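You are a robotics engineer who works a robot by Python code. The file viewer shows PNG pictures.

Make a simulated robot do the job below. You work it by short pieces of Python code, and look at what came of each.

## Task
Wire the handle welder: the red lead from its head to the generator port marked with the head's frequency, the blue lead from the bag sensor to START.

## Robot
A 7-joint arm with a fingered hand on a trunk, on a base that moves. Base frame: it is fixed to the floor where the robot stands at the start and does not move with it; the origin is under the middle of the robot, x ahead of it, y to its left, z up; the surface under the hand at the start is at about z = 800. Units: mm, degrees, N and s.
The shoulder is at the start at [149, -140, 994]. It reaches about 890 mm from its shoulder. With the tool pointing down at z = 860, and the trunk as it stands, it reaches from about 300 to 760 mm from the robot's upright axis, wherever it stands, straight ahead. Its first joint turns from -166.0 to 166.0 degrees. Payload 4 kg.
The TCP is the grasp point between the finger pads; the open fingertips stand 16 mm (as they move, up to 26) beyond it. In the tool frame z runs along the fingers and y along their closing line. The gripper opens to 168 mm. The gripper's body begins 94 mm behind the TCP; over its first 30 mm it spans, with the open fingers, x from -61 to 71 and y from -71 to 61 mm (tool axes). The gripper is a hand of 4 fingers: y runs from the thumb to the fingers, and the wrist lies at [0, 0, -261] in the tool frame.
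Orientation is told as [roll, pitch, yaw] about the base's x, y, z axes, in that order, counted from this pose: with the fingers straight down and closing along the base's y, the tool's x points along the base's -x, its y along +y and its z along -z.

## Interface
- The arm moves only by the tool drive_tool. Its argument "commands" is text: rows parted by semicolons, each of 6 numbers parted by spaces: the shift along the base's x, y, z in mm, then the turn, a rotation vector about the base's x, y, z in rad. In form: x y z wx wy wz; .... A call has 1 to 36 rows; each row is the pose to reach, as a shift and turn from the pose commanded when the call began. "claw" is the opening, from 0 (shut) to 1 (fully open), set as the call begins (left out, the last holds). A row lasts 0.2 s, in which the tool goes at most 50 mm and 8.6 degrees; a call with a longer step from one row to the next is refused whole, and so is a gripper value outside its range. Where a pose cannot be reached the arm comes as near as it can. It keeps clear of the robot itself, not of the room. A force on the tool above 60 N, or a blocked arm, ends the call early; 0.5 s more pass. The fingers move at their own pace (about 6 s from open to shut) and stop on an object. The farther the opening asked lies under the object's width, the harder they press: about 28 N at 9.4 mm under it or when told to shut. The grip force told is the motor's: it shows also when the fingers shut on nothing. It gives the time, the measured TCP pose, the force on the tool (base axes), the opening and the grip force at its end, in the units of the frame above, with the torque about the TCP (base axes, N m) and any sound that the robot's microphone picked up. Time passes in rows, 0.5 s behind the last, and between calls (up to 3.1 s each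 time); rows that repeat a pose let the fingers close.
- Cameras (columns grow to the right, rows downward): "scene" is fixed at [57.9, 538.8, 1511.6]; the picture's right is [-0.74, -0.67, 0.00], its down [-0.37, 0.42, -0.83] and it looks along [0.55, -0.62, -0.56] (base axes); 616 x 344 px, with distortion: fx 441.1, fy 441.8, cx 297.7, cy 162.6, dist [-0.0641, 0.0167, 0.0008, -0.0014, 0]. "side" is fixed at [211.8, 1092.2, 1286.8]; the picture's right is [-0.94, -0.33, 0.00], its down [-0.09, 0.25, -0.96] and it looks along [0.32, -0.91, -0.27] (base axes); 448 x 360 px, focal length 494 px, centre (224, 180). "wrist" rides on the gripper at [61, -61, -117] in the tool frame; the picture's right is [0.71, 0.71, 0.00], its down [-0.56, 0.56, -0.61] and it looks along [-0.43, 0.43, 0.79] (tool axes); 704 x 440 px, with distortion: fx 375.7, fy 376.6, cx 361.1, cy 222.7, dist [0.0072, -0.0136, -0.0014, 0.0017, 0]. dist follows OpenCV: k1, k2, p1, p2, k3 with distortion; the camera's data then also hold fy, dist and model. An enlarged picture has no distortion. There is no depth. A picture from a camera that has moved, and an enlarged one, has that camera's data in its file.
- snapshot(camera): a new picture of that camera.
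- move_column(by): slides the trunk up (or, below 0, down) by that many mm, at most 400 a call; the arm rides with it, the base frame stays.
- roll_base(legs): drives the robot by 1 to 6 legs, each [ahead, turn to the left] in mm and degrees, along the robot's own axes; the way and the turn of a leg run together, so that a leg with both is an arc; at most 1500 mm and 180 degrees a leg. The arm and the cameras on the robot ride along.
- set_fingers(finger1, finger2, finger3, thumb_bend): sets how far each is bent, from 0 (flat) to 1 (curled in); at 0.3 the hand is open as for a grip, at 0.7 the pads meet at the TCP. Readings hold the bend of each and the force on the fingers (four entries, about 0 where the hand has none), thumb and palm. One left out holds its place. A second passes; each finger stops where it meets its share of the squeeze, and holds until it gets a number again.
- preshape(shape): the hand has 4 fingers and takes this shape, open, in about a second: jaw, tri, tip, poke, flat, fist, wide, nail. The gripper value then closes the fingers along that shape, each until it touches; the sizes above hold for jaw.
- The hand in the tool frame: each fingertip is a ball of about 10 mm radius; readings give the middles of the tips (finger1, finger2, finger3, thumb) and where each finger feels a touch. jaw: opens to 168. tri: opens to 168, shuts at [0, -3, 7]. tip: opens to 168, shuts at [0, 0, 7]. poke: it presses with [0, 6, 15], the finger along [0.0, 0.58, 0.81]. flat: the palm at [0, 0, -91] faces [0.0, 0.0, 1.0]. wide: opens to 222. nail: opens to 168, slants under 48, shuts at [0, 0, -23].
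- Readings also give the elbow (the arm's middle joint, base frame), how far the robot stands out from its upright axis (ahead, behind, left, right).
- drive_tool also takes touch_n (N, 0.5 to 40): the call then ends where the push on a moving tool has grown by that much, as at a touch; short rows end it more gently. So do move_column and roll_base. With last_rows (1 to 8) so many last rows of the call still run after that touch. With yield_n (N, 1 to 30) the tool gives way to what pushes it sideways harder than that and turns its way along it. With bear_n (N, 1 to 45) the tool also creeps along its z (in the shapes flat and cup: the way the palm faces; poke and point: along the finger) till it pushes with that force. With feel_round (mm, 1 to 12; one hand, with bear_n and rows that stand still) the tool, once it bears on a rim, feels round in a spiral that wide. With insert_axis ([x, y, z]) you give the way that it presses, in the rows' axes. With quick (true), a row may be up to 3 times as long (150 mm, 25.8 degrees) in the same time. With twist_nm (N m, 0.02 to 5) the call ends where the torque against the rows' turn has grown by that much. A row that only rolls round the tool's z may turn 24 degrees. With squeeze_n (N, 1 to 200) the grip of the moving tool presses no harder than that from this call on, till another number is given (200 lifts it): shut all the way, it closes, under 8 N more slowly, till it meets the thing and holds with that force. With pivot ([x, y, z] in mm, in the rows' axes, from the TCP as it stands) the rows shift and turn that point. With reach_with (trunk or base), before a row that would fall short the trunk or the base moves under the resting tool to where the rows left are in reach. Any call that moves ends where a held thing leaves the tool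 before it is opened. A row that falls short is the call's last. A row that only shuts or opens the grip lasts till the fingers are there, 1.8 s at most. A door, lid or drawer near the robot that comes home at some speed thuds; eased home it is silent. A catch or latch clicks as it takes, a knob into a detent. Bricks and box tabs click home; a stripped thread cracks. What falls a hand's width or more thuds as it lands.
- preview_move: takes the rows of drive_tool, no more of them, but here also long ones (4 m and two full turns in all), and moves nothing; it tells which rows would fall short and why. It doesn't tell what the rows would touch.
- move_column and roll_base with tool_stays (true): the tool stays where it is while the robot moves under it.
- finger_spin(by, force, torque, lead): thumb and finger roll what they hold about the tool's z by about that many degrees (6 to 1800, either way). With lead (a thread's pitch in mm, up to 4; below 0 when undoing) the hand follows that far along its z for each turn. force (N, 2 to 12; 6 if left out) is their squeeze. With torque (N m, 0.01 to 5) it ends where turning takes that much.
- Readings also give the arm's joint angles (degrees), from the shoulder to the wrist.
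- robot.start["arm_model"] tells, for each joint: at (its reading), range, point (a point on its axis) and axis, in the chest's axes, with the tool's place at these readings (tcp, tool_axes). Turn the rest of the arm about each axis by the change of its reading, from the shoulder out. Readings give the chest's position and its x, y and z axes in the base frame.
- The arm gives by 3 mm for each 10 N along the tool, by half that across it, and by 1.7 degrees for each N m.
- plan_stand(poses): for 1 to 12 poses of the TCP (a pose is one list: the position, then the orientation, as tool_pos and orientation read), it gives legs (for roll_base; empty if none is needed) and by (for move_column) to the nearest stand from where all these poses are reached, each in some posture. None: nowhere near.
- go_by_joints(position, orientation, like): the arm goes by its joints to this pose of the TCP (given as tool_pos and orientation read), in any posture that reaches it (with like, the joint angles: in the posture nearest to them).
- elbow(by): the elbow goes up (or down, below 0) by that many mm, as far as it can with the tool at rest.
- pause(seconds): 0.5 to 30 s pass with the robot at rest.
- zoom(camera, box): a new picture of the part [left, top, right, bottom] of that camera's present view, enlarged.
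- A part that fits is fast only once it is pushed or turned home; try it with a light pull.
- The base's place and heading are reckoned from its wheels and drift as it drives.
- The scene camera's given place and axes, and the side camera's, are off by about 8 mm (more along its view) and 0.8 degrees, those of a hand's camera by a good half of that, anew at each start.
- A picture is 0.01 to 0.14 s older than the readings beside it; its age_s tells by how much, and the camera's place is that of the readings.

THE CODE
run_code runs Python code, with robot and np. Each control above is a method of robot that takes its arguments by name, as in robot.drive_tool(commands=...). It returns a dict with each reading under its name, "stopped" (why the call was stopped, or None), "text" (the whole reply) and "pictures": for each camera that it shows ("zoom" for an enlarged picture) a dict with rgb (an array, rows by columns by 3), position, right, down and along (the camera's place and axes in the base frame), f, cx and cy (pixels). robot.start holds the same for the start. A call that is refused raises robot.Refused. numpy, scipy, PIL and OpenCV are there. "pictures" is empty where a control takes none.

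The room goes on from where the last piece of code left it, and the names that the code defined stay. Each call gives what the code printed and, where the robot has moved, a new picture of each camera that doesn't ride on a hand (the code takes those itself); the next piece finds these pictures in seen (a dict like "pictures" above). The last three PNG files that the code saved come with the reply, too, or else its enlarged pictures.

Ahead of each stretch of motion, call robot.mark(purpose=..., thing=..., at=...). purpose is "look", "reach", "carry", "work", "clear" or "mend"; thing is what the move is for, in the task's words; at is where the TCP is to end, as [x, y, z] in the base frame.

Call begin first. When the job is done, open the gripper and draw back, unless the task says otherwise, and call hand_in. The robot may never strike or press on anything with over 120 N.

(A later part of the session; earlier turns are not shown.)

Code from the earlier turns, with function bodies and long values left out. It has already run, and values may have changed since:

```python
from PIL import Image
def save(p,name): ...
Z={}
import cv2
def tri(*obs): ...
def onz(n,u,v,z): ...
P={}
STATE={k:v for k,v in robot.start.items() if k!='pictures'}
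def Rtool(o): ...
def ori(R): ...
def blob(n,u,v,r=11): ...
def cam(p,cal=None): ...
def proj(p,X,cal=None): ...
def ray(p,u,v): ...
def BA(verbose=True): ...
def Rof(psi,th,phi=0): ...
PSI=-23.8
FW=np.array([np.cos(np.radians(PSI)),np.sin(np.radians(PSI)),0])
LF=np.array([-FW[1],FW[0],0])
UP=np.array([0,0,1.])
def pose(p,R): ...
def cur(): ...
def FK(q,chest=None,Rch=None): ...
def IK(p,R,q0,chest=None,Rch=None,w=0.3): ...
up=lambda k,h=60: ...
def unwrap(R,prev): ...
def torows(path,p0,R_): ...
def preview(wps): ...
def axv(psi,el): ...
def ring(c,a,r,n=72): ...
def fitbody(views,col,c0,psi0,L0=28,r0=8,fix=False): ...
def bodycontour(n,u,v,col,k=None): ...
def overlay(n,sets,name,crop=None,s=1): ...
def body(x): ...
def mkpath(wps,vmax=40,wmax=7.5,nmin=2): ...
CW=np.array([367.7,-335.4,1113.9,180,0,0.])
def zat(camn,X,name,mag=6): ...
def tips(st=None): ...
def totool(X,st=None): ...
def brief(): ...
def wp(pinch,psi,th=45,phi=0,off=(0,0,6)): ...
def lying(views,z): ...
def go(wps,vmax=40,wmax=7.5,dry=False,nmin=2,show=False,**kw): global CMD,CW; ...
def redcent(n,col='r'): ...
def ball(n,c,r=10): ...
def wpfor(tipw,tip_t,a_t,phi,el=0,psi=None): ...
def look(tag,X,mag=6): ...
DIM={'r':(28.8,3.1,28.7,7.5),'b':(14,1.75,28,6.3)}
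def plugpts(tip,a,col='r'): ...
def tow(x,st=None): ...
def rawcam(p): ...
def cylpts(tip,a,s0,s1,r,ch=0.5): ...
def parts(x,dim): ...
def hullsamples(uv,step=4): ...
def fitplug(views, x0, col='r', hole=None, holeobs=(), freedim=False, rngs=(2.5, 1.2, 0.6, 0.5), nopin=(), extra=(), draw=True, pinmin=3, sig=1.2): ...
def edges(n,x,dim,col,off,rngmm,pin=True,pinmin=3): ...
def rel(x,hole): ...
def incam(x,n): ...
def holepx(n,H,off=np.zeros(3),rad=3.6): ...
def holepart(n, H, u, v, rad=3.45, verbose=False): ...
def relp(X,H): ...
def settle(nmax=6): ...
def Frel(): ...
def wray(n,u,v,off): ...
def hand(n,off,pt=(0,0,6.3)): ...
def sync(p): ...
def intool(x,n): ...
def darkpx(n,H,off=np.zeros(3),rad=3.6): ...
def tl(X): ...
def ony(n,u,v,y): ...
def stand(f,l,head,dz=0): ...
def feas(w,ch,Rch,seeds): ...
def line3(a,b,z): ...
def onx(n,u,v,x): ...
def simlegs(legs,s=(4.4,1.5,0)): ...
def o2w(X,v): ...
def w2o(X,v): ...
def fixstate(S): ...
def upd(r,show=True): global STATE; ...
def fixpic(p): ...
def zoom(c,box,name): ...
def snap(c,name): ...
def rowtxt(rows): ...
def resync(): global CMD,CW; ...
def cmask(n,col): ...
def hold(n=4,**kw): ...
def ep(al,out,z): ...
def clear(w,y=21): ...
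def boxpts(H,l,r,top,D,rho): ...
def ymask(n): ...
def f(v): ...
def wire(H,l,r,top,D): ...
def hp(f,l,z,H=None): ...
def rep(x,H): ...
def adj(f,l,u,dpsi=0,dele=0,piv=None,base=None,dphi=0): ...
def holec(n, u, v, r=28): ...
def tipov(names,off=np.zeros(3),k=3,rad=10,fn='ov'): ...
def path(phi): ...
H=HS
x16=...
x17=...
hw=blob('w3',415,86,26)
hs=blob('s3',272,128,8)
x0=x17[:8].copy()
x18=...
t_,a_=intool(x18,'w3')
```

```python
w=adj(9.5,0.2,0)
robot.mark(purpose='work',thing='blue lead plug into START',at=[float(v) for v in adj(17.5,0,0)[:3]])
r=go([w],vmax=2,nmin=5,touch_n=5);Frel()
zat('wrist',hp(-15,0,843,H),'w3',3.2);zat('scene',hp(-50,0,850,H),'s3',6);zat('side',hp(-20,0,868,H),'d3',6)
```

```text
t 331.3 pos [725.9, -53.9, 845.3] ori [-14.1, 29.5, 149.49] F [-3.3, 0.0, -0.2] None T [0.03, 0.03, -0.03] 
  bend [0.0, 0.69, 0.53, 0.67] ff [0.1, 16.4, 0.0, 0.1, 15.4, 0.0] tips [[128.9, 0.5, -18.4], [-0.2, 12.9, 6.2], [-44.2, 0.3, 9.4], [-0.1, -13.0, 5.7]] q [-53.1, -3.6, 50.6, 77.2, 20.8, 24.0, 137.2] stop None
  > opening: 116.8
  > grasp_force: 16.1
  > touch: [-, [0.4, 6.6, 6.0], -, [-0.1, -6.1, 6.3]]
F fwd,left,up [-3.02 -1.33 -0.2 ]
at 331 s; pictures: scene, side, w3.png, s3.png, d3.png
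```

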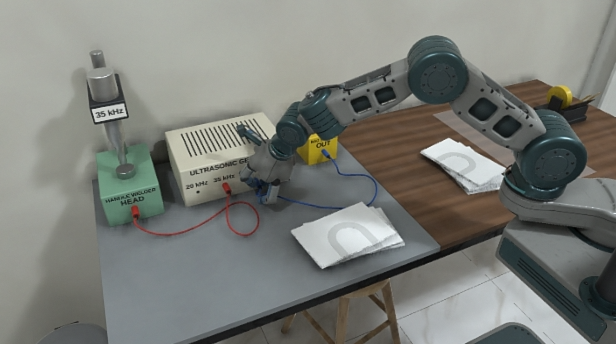

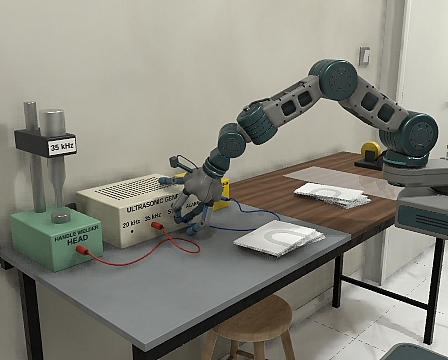

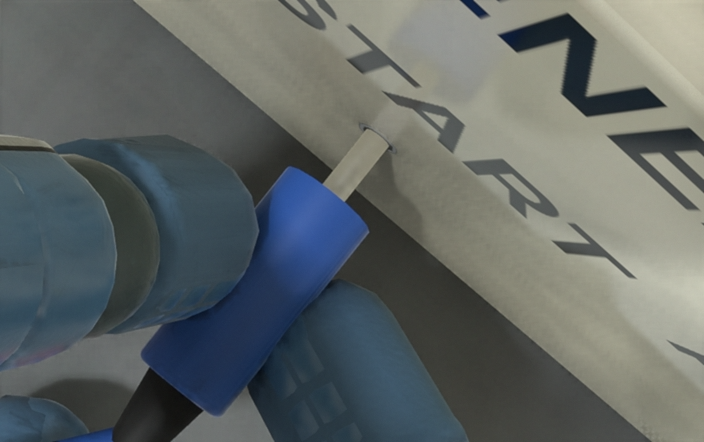

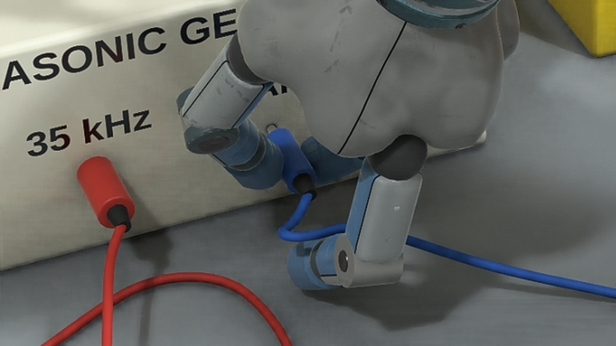

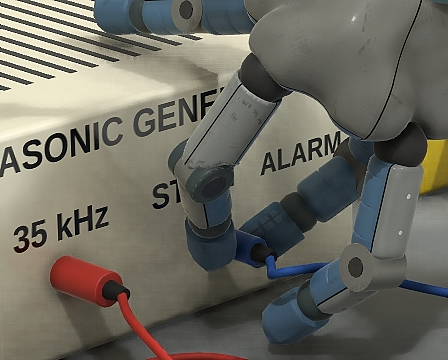

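```python
r=go([adj(3,-0.8,0),adj(18,-1.2,0)],vmax=2.5,nmin=7,touch_n=14);Frel()
print(relp(CW[:3],H),relp(cur()[0],H))
zat('wrist',hp(-10,0,843,H),'w3',3.2);zat('scene',hp(-50,0,850,H),'s3',6);zat('side',hp(-20,0,868,H),'d3',6)
```

```text
t 333.4 pos [734.9, -59.4, 844.5] ori [-13.8, 29.1, 149.99] F [-13.6, 3.0, -0.3] None T [0.03, 0.13, -0.02] 
  bend [0.0, 0.69, 0.53, 0.67] ff [0.1, 19.4, 0.0, 0.0, 16.5, 0.0] tips [[128.9, 0.5, -18.4], [-0.2, 12.9, 6.2], [-44.2, 0.3, 9.4], [-0.1, -13.0, 5.7]] q [-52.2, -3.3, 52.3, 74.0, 20.0, 25.6, 135.6] stop None
  > opening: 116.8
  > grasp_force: 17.8
  > touch: [-, [0.5, 6.1, 6.2], -, [0.1, -5.8, 6.1]]
  > heard: snap
F fwd,left,up [-13.65  -2.74  -0.3 ]
[-10.66  -0.64   4.78] [-19.56   0.     3.89]
at 333 s; pictures: scene, side, w3.png, s3.png, d3.png
```

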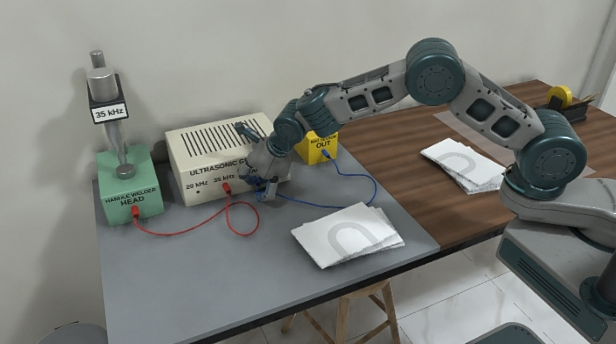

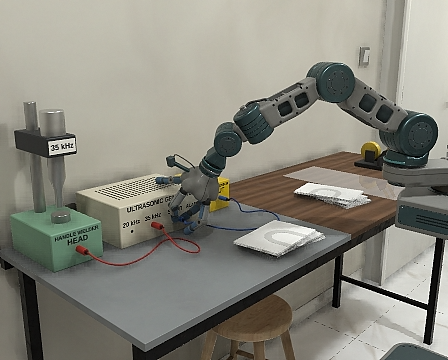

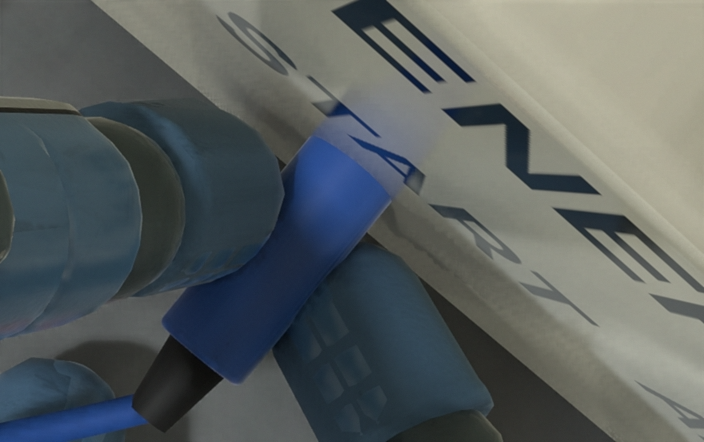

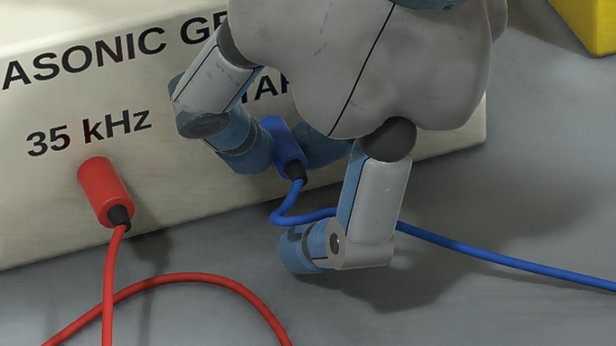

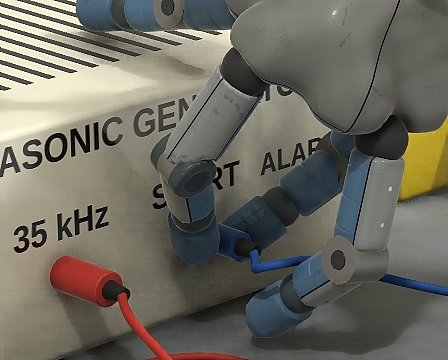

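```python
x0=x18[:8].copy();x0[:3]=hp(12.9,0,840.6,H)
x19=fitplug(['s3','d3'],x0,col='b',rngs=(2,1.2,.6,.5),nopin=('s3','d3'),sig=3,draw=False);rep(x19,H)
w=adj(-11.3,-0.6,0)
robot.mark(purpose='work',thing='blue lead plug in START',at=[float(v) for v in w[:3]])
r=go([w],vmax=4,nmin=4);Frel();print(relp(cur()[0],H))
zat('wrist',hp(-10,0,843,H),'w4',3.2);zat('scene',hp(-50,0,850,H),'s4',6);zat('side',hp(-20,0,868,H),'d4',6)
x20=fitplug(['s4','d4'],x19[:8],col='b',rngs=(2,1.2,.6,.5),nopin=('s4','d4'),sig=3,draw=False);rep(x20,H)
```

```text
tip [765.04 -72.28 840.57] psi,el [-24.41  -0.53] camoff [-0.  0.  0.] dim  sd [0.21 0.23 0.3  0.31 0.43] [('s3', 'body', 55), ('d3', 'body', 32)]
tip [13.22  0.38 -0.05] mid [-14.78   0.68   0.22] rear [-29.77   0.83   0.35] dpsi -0.6 el -0.5
t 334.6 pos [733.5, -58.9, 844.2] ori [-14.1, 29.6, 149.39] F [2.2, 1.9, -0.8] None T [0.02, -0.01, 0.05] 
  bend [0.0, 0.69, 0.53, 0.68] ff [0.0, 14.2, 0.0, 0.0, 16.8, 0.1] tips [[128.9, 0.5, -18.4], [-0.2, 12.9, 6.2], [-44.2, 0.3, 9.4], [-0.1, -13.0, 5.7]] q [-52.5, -3.4, 51.3, 75.9, 20.4, 24.1, 136.4] stop None
  > opening: 116.9
  > grasp_force: 15.8
  > touch: [-, [-0.3, 5.8, 6.3], -, [0.3, -7.1, 6.3]]
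F fwd,left,up [ 1.25  2.63 -0.8 ]
[-21.04  -0.11   3.59]
tip [764.44 -72.86 840.95] psi,el [-24.37  -0.36] camoff [ 0. -0.  0.] dim  sd [0.18 0.29 0.21 0.39 0.38] [('s4', 'body', 55), ('d4', 'body', 30)]
tip [12.9  -0.4   0.34] mid [-15.1   -0.12   0.51] rear [-30.1    0.03   0.61] dpsi -0.6 el -0.4
at 335 s; pictures: scene, side, w4.png, s4.png, d4.png
```

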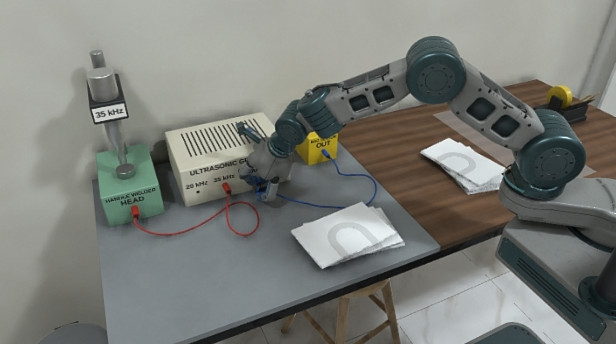

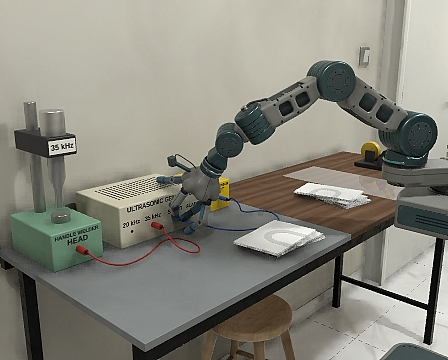

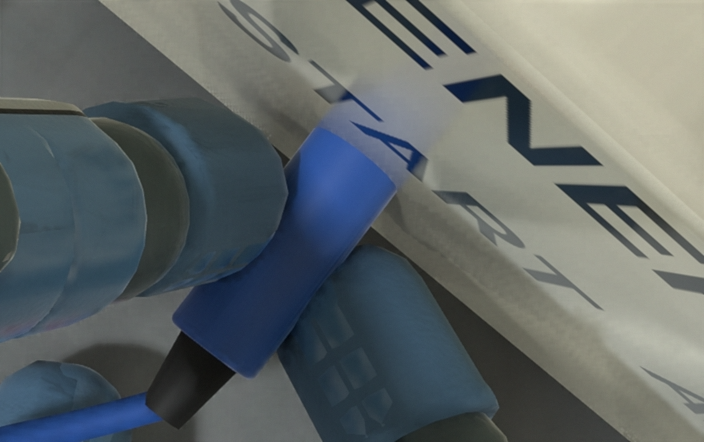

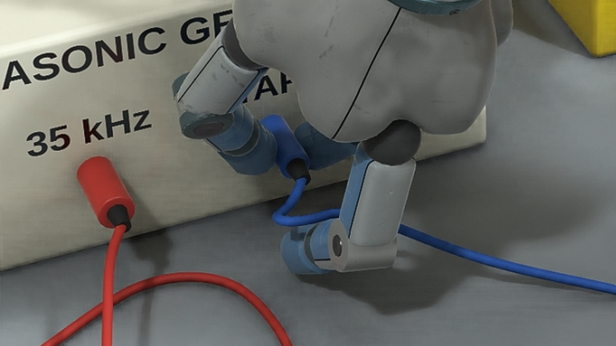

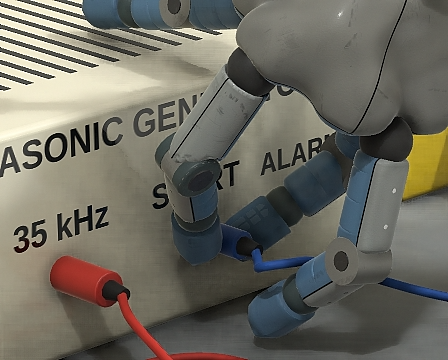

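```python
w=adj(-48,0,29)
robot.mark(purpose='clear',thing='blue lead plug in START',at=[float(v) for v in w[:3]])
upd(robot.set_fingers(finger2=0.62,thumb_bend=0.62),False);brief()
assert max(STATE['finger forces'])<0.6
r=go([adj(-10,0,4),adj(-28,0,16),w],vmax=9,nmin=6,touch_n=4,squeeze_n=200)
print(relp(tips(),H))
zat('scene',hp(-80,0,850,H),'s4',5);zat('side',hp(-60,0,860,H),'d4',6)
```

```text
t 335.8 pos [732.0, -58.4, 844.7] ori [-14.0, 29.7, 149.49] F [-0.2, -0.6, -0.1] [0.87, 0.61, -0.41] T [0.01, 0.02, 0.0] 
  bend [0.0, 0.62, 0.56, 0.62] ff [0.0, 0.1, 0.1, 0.0, 0.0, 0.1] tips [[128.9, 0.5, -18.4], [0.4, 25.9, 6.4], [-38.8, 0.1, 6.7], [0.3, -26.1, 7.5]] q [-52.6, -3.5, 51.1, 76.3, 20.5, 24.1, 136.5] stop None
  > opening: 119.2
  > grasp_force: 0.1
t 338.6 pos [688.5, -40.5, 874.1] ori [-14.1, 29.7, 149.49] F [-0.3, 0.1, -1.1] None T [-0.01, -0.01, 0.04] 
  bend [0.0, 0.62, 0.56, 0.62] ff [0.1, 0.0, 0.0, 0.0, 0.0, 0.1] tips [[126.2, 0.0, -14.6], [0.4, 25.9, 6.4], [-38.8, 0.1, 6.7], [0.3, -26.1, 7.5]] q [-55.3, -5.1, 42.2, 86.5, 22.6, 23.9, 139.8] stop None
  > opening: 115.7
  > grasp_force: 0.0
[[ 31.85 -16.95 108.31]
 [-65.89 -25.59  22.81]
 [-99.72   3.66   8.6 ]
 [-65.76  25.44  32.84]]
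at 339 s; pictures: scene, side, s4.png, d4.png
```

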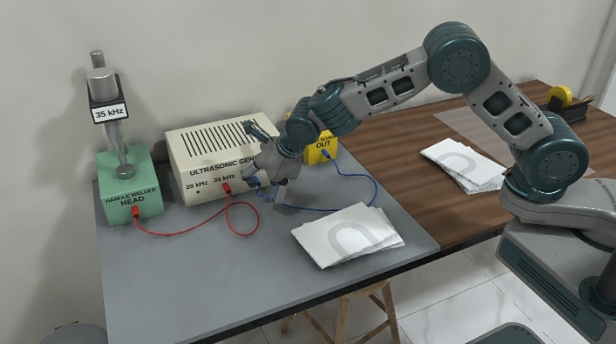

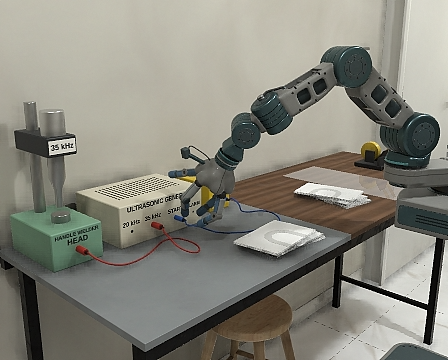

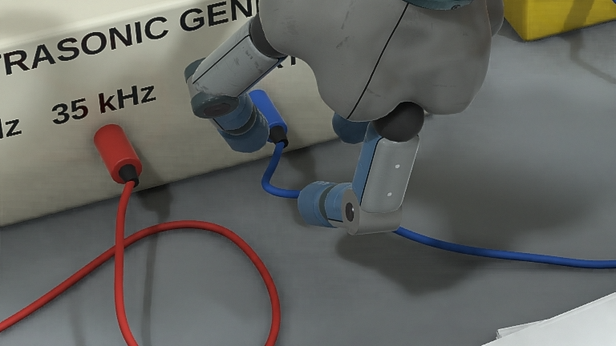

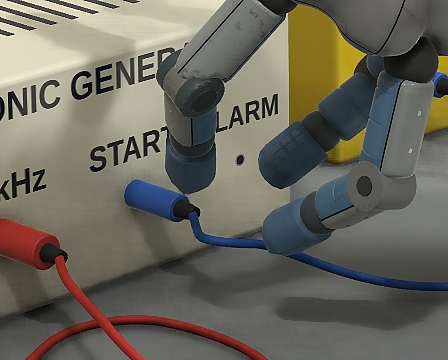

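```python
WE=np.r_[560,-260,1050,PSI,12,0]
robot.mark(purpose='clear',thing='handle welder leads',at=[float(v) for v in WE[:3]])
r=go([adj(-10,-2,30),np.r_[650,-85,975,PSI,24,8],WE],vmax=30,claw=1)
zat('scene',P['head']+40*UP,'f1',4);zat('scene',(P['35']+P['start'])/2+10*UP,'f2',4);zat('scene',P['out'],'f3',5)
```

```text
t 341.7 pos [558.7, -261.1, 1050.3] ori [-0.4, 12.2, 156.39] F [0.1, -0.7, 0.3] None T [0.01, -0.01, 0.01] 
  bend [0.04, 0.3, 0.05, 0.3] ff [0.0, 0.1, 0.0, 0.1, 0.1, 0.0] tips [[124.3, 0.4, -12.5], [0.1, 94.3, 6.1], [-123.9, -0.2, -11.4], [0.0, -93.6, 6.6]] q [-41.4, 0.3, 0.6, 102.4, 19.9, 66.3, 112.7] stop None
  > opening: 167.6
  > grasp_force: 0.1
at 342 s; pictures: scene, side, f1.png, f2.png, f3.png
```

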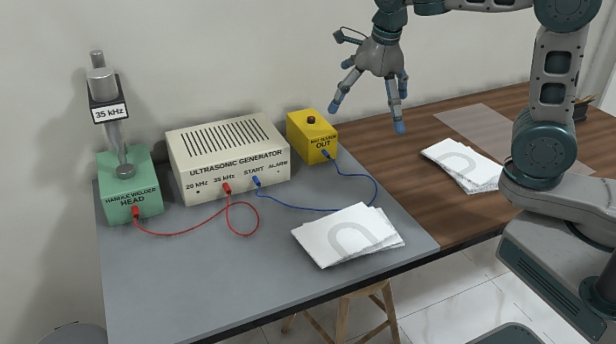

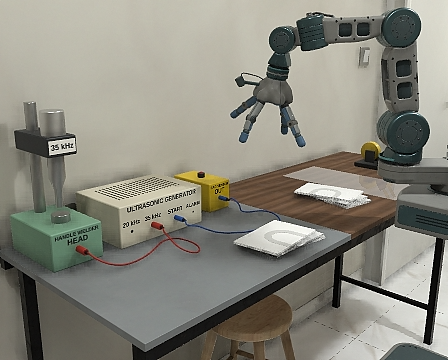

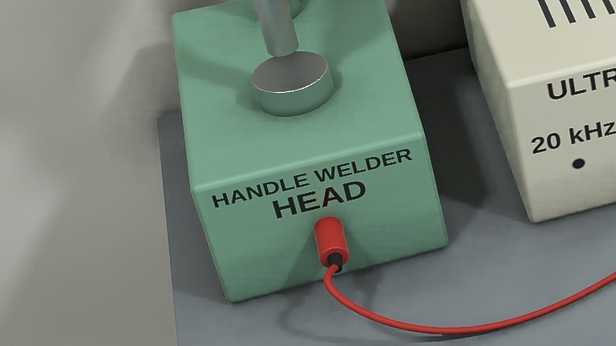

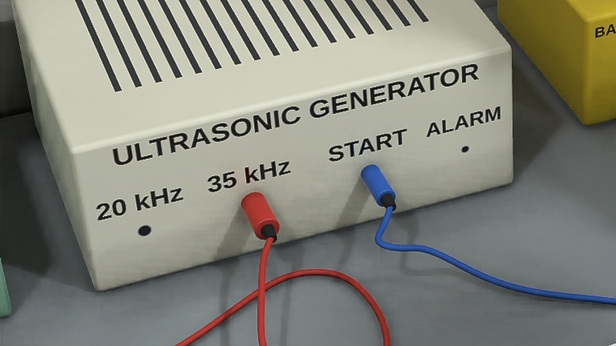

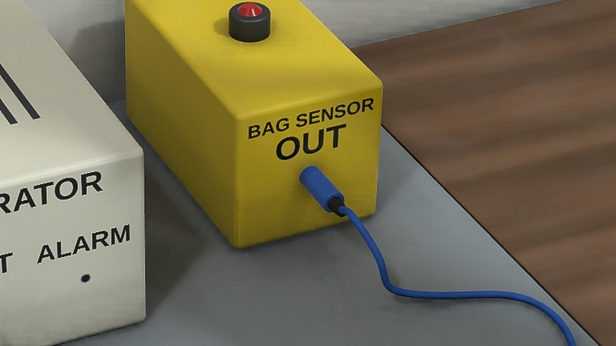

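```python
for k,col in (('head','r'),('35','r'),('start','b'),('out','b')):
    zat('scene',P[k],'fs',6);zat('side',P[k],'fd'+k,6)
    L=DIM[col][0]
    xx=fitplug(['fs','fd'+k],np.r_[P[k]+L*FW,PSI,0],col=col,rngs=(2,1.2,.6,.5),nopin=('fs','fd'+k),sig=3,draw=False)
    print(k,'body front rel port',relp(xx[:3]-L*axv(*xx[3:5]),P[k]))
Image.fromarray(np.vstack([np.hstack([Z['fdhead']['rgb'],Z['fd35']['rgb']]),np.hstack([Z['fdstart']['rgb'],Z['fdout']['rgb']])])).save('final_side.png')
a=robot.start['pictures']['scene']['rgb'];b=robot.snapshot(camera='scene')['pictures']['scene']['rgb']
Image.fromarray(cv2.resize(np.vstack([a,b]),None,fx=1.8,fy=1.8,interpolation=cv2.INTER_CUBIC)).save('final_cmp.png')
zoom('scene',[60,80,163,138],'plate')
```

```text
tip [897.99 189.72 841.34] psi,el [-24.03   0.86] camoff [-0. -0. -0.] dim  sd [0.08 0.11 0.14 0.12 0.18] [('fs', 'body', 96), ('fdhead', 'body', 102)]
head body front rel port [ 0.64 -0.04  0.08]
tip [810.38  -9.07 841.02] psi,el [-23.66   0.27] camoff [ 0. -0.  0.] dim  sd [0.1  0.16 0.17 0.19 0.21] [('fs', 'body', 89), ('fd35', 'body', 88)]
35 body front rel port [ 0.64 -0.28  0.27]
tip [765.29 -72.95 840.68] psi,el [-23.83  -0.05] camoff [-0. -0.  0.] dim  sd [0.1  0.17 0.15 0.25 0.25] [('fs', 'body', 77), ('fdstart', 'body', 74)]
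start body front rel port [ 0.82 -0.13  0.08]
tip [ 714.9  -284.72  840.78] psi,el [-23.8  -0. ] camoff [0. 0. 0.] dim  sd [0.1  0.21 0.15 0.32 0.26] [('fs', 'body', 71), ('fdout', 'body', 66)]
out body front rel port [ 0.96 -0.2  -0.17]
at 342 s; pictures: final_side.png, final_cmp.png, plate.png
```

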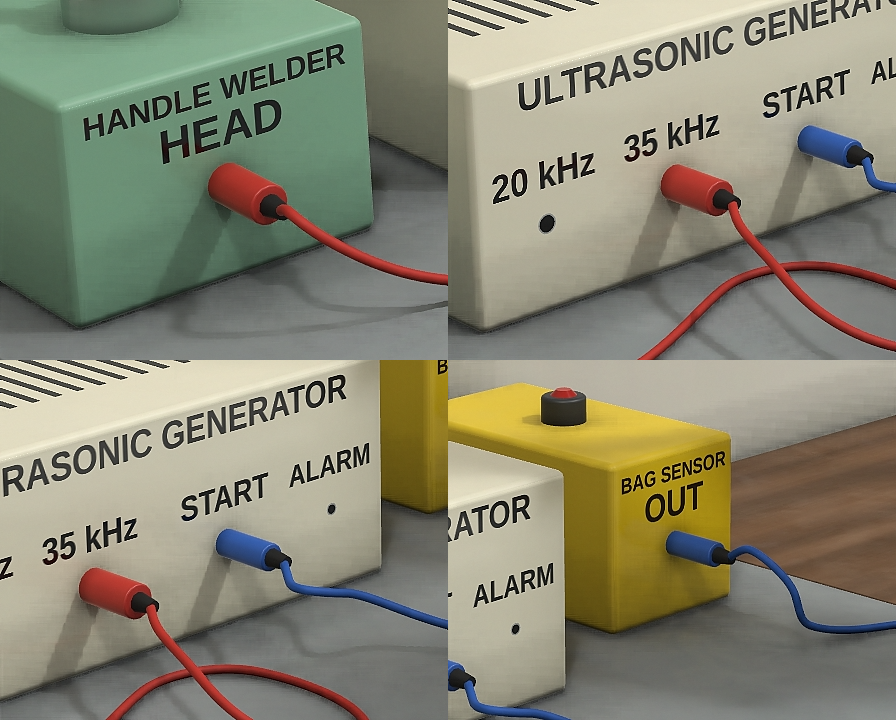

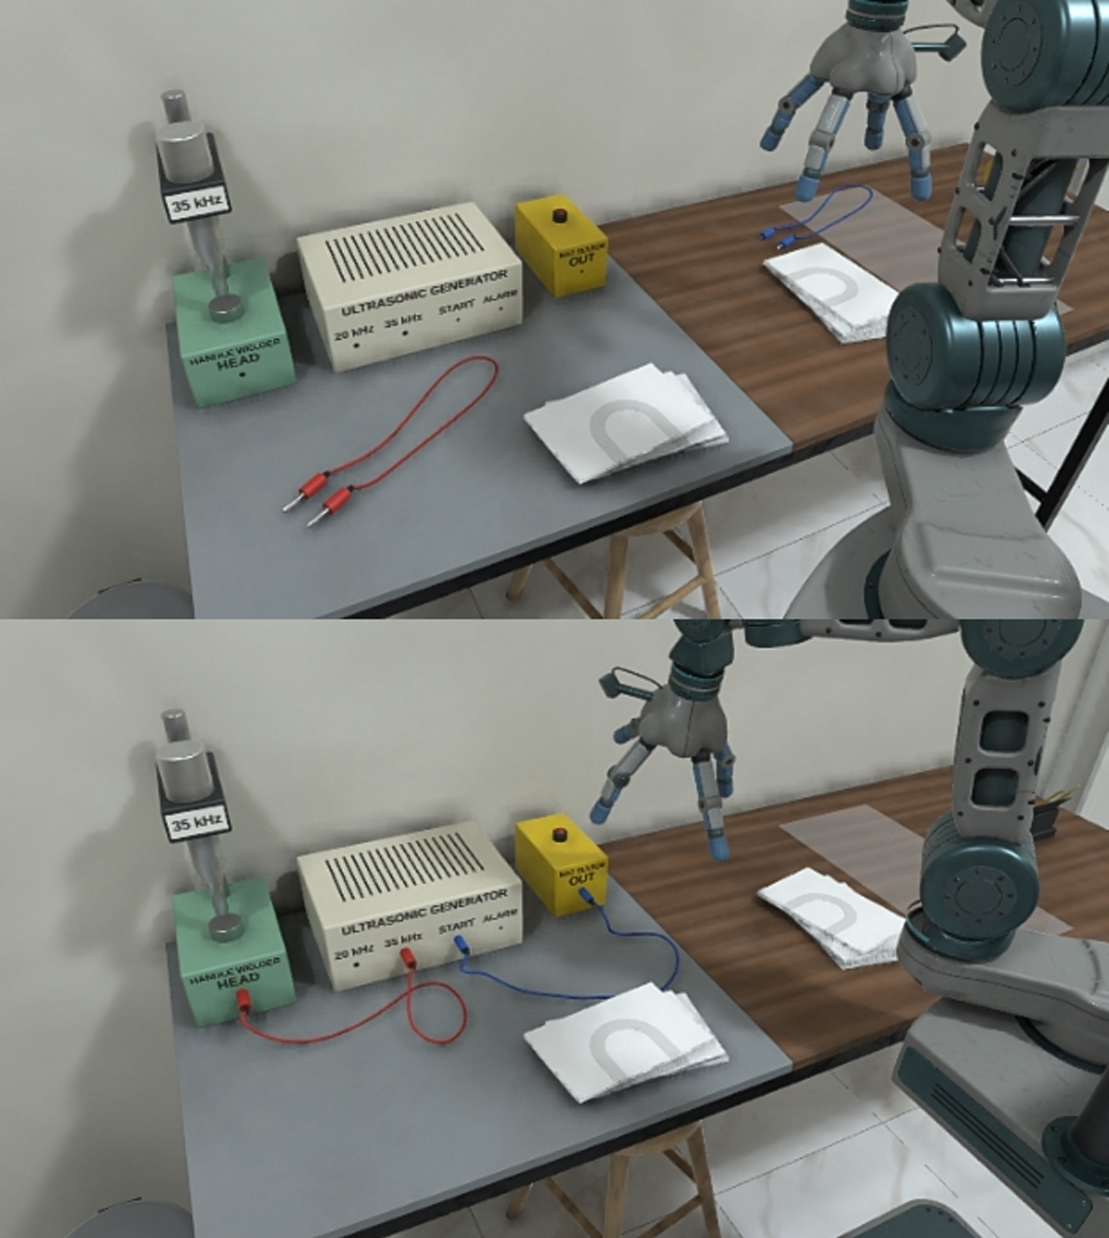

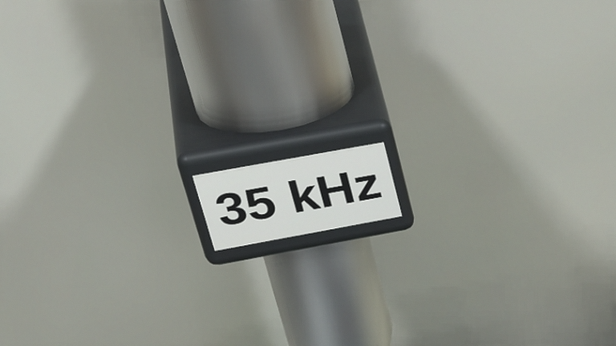

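Request:
hand_in()

```text
Handed in.
```

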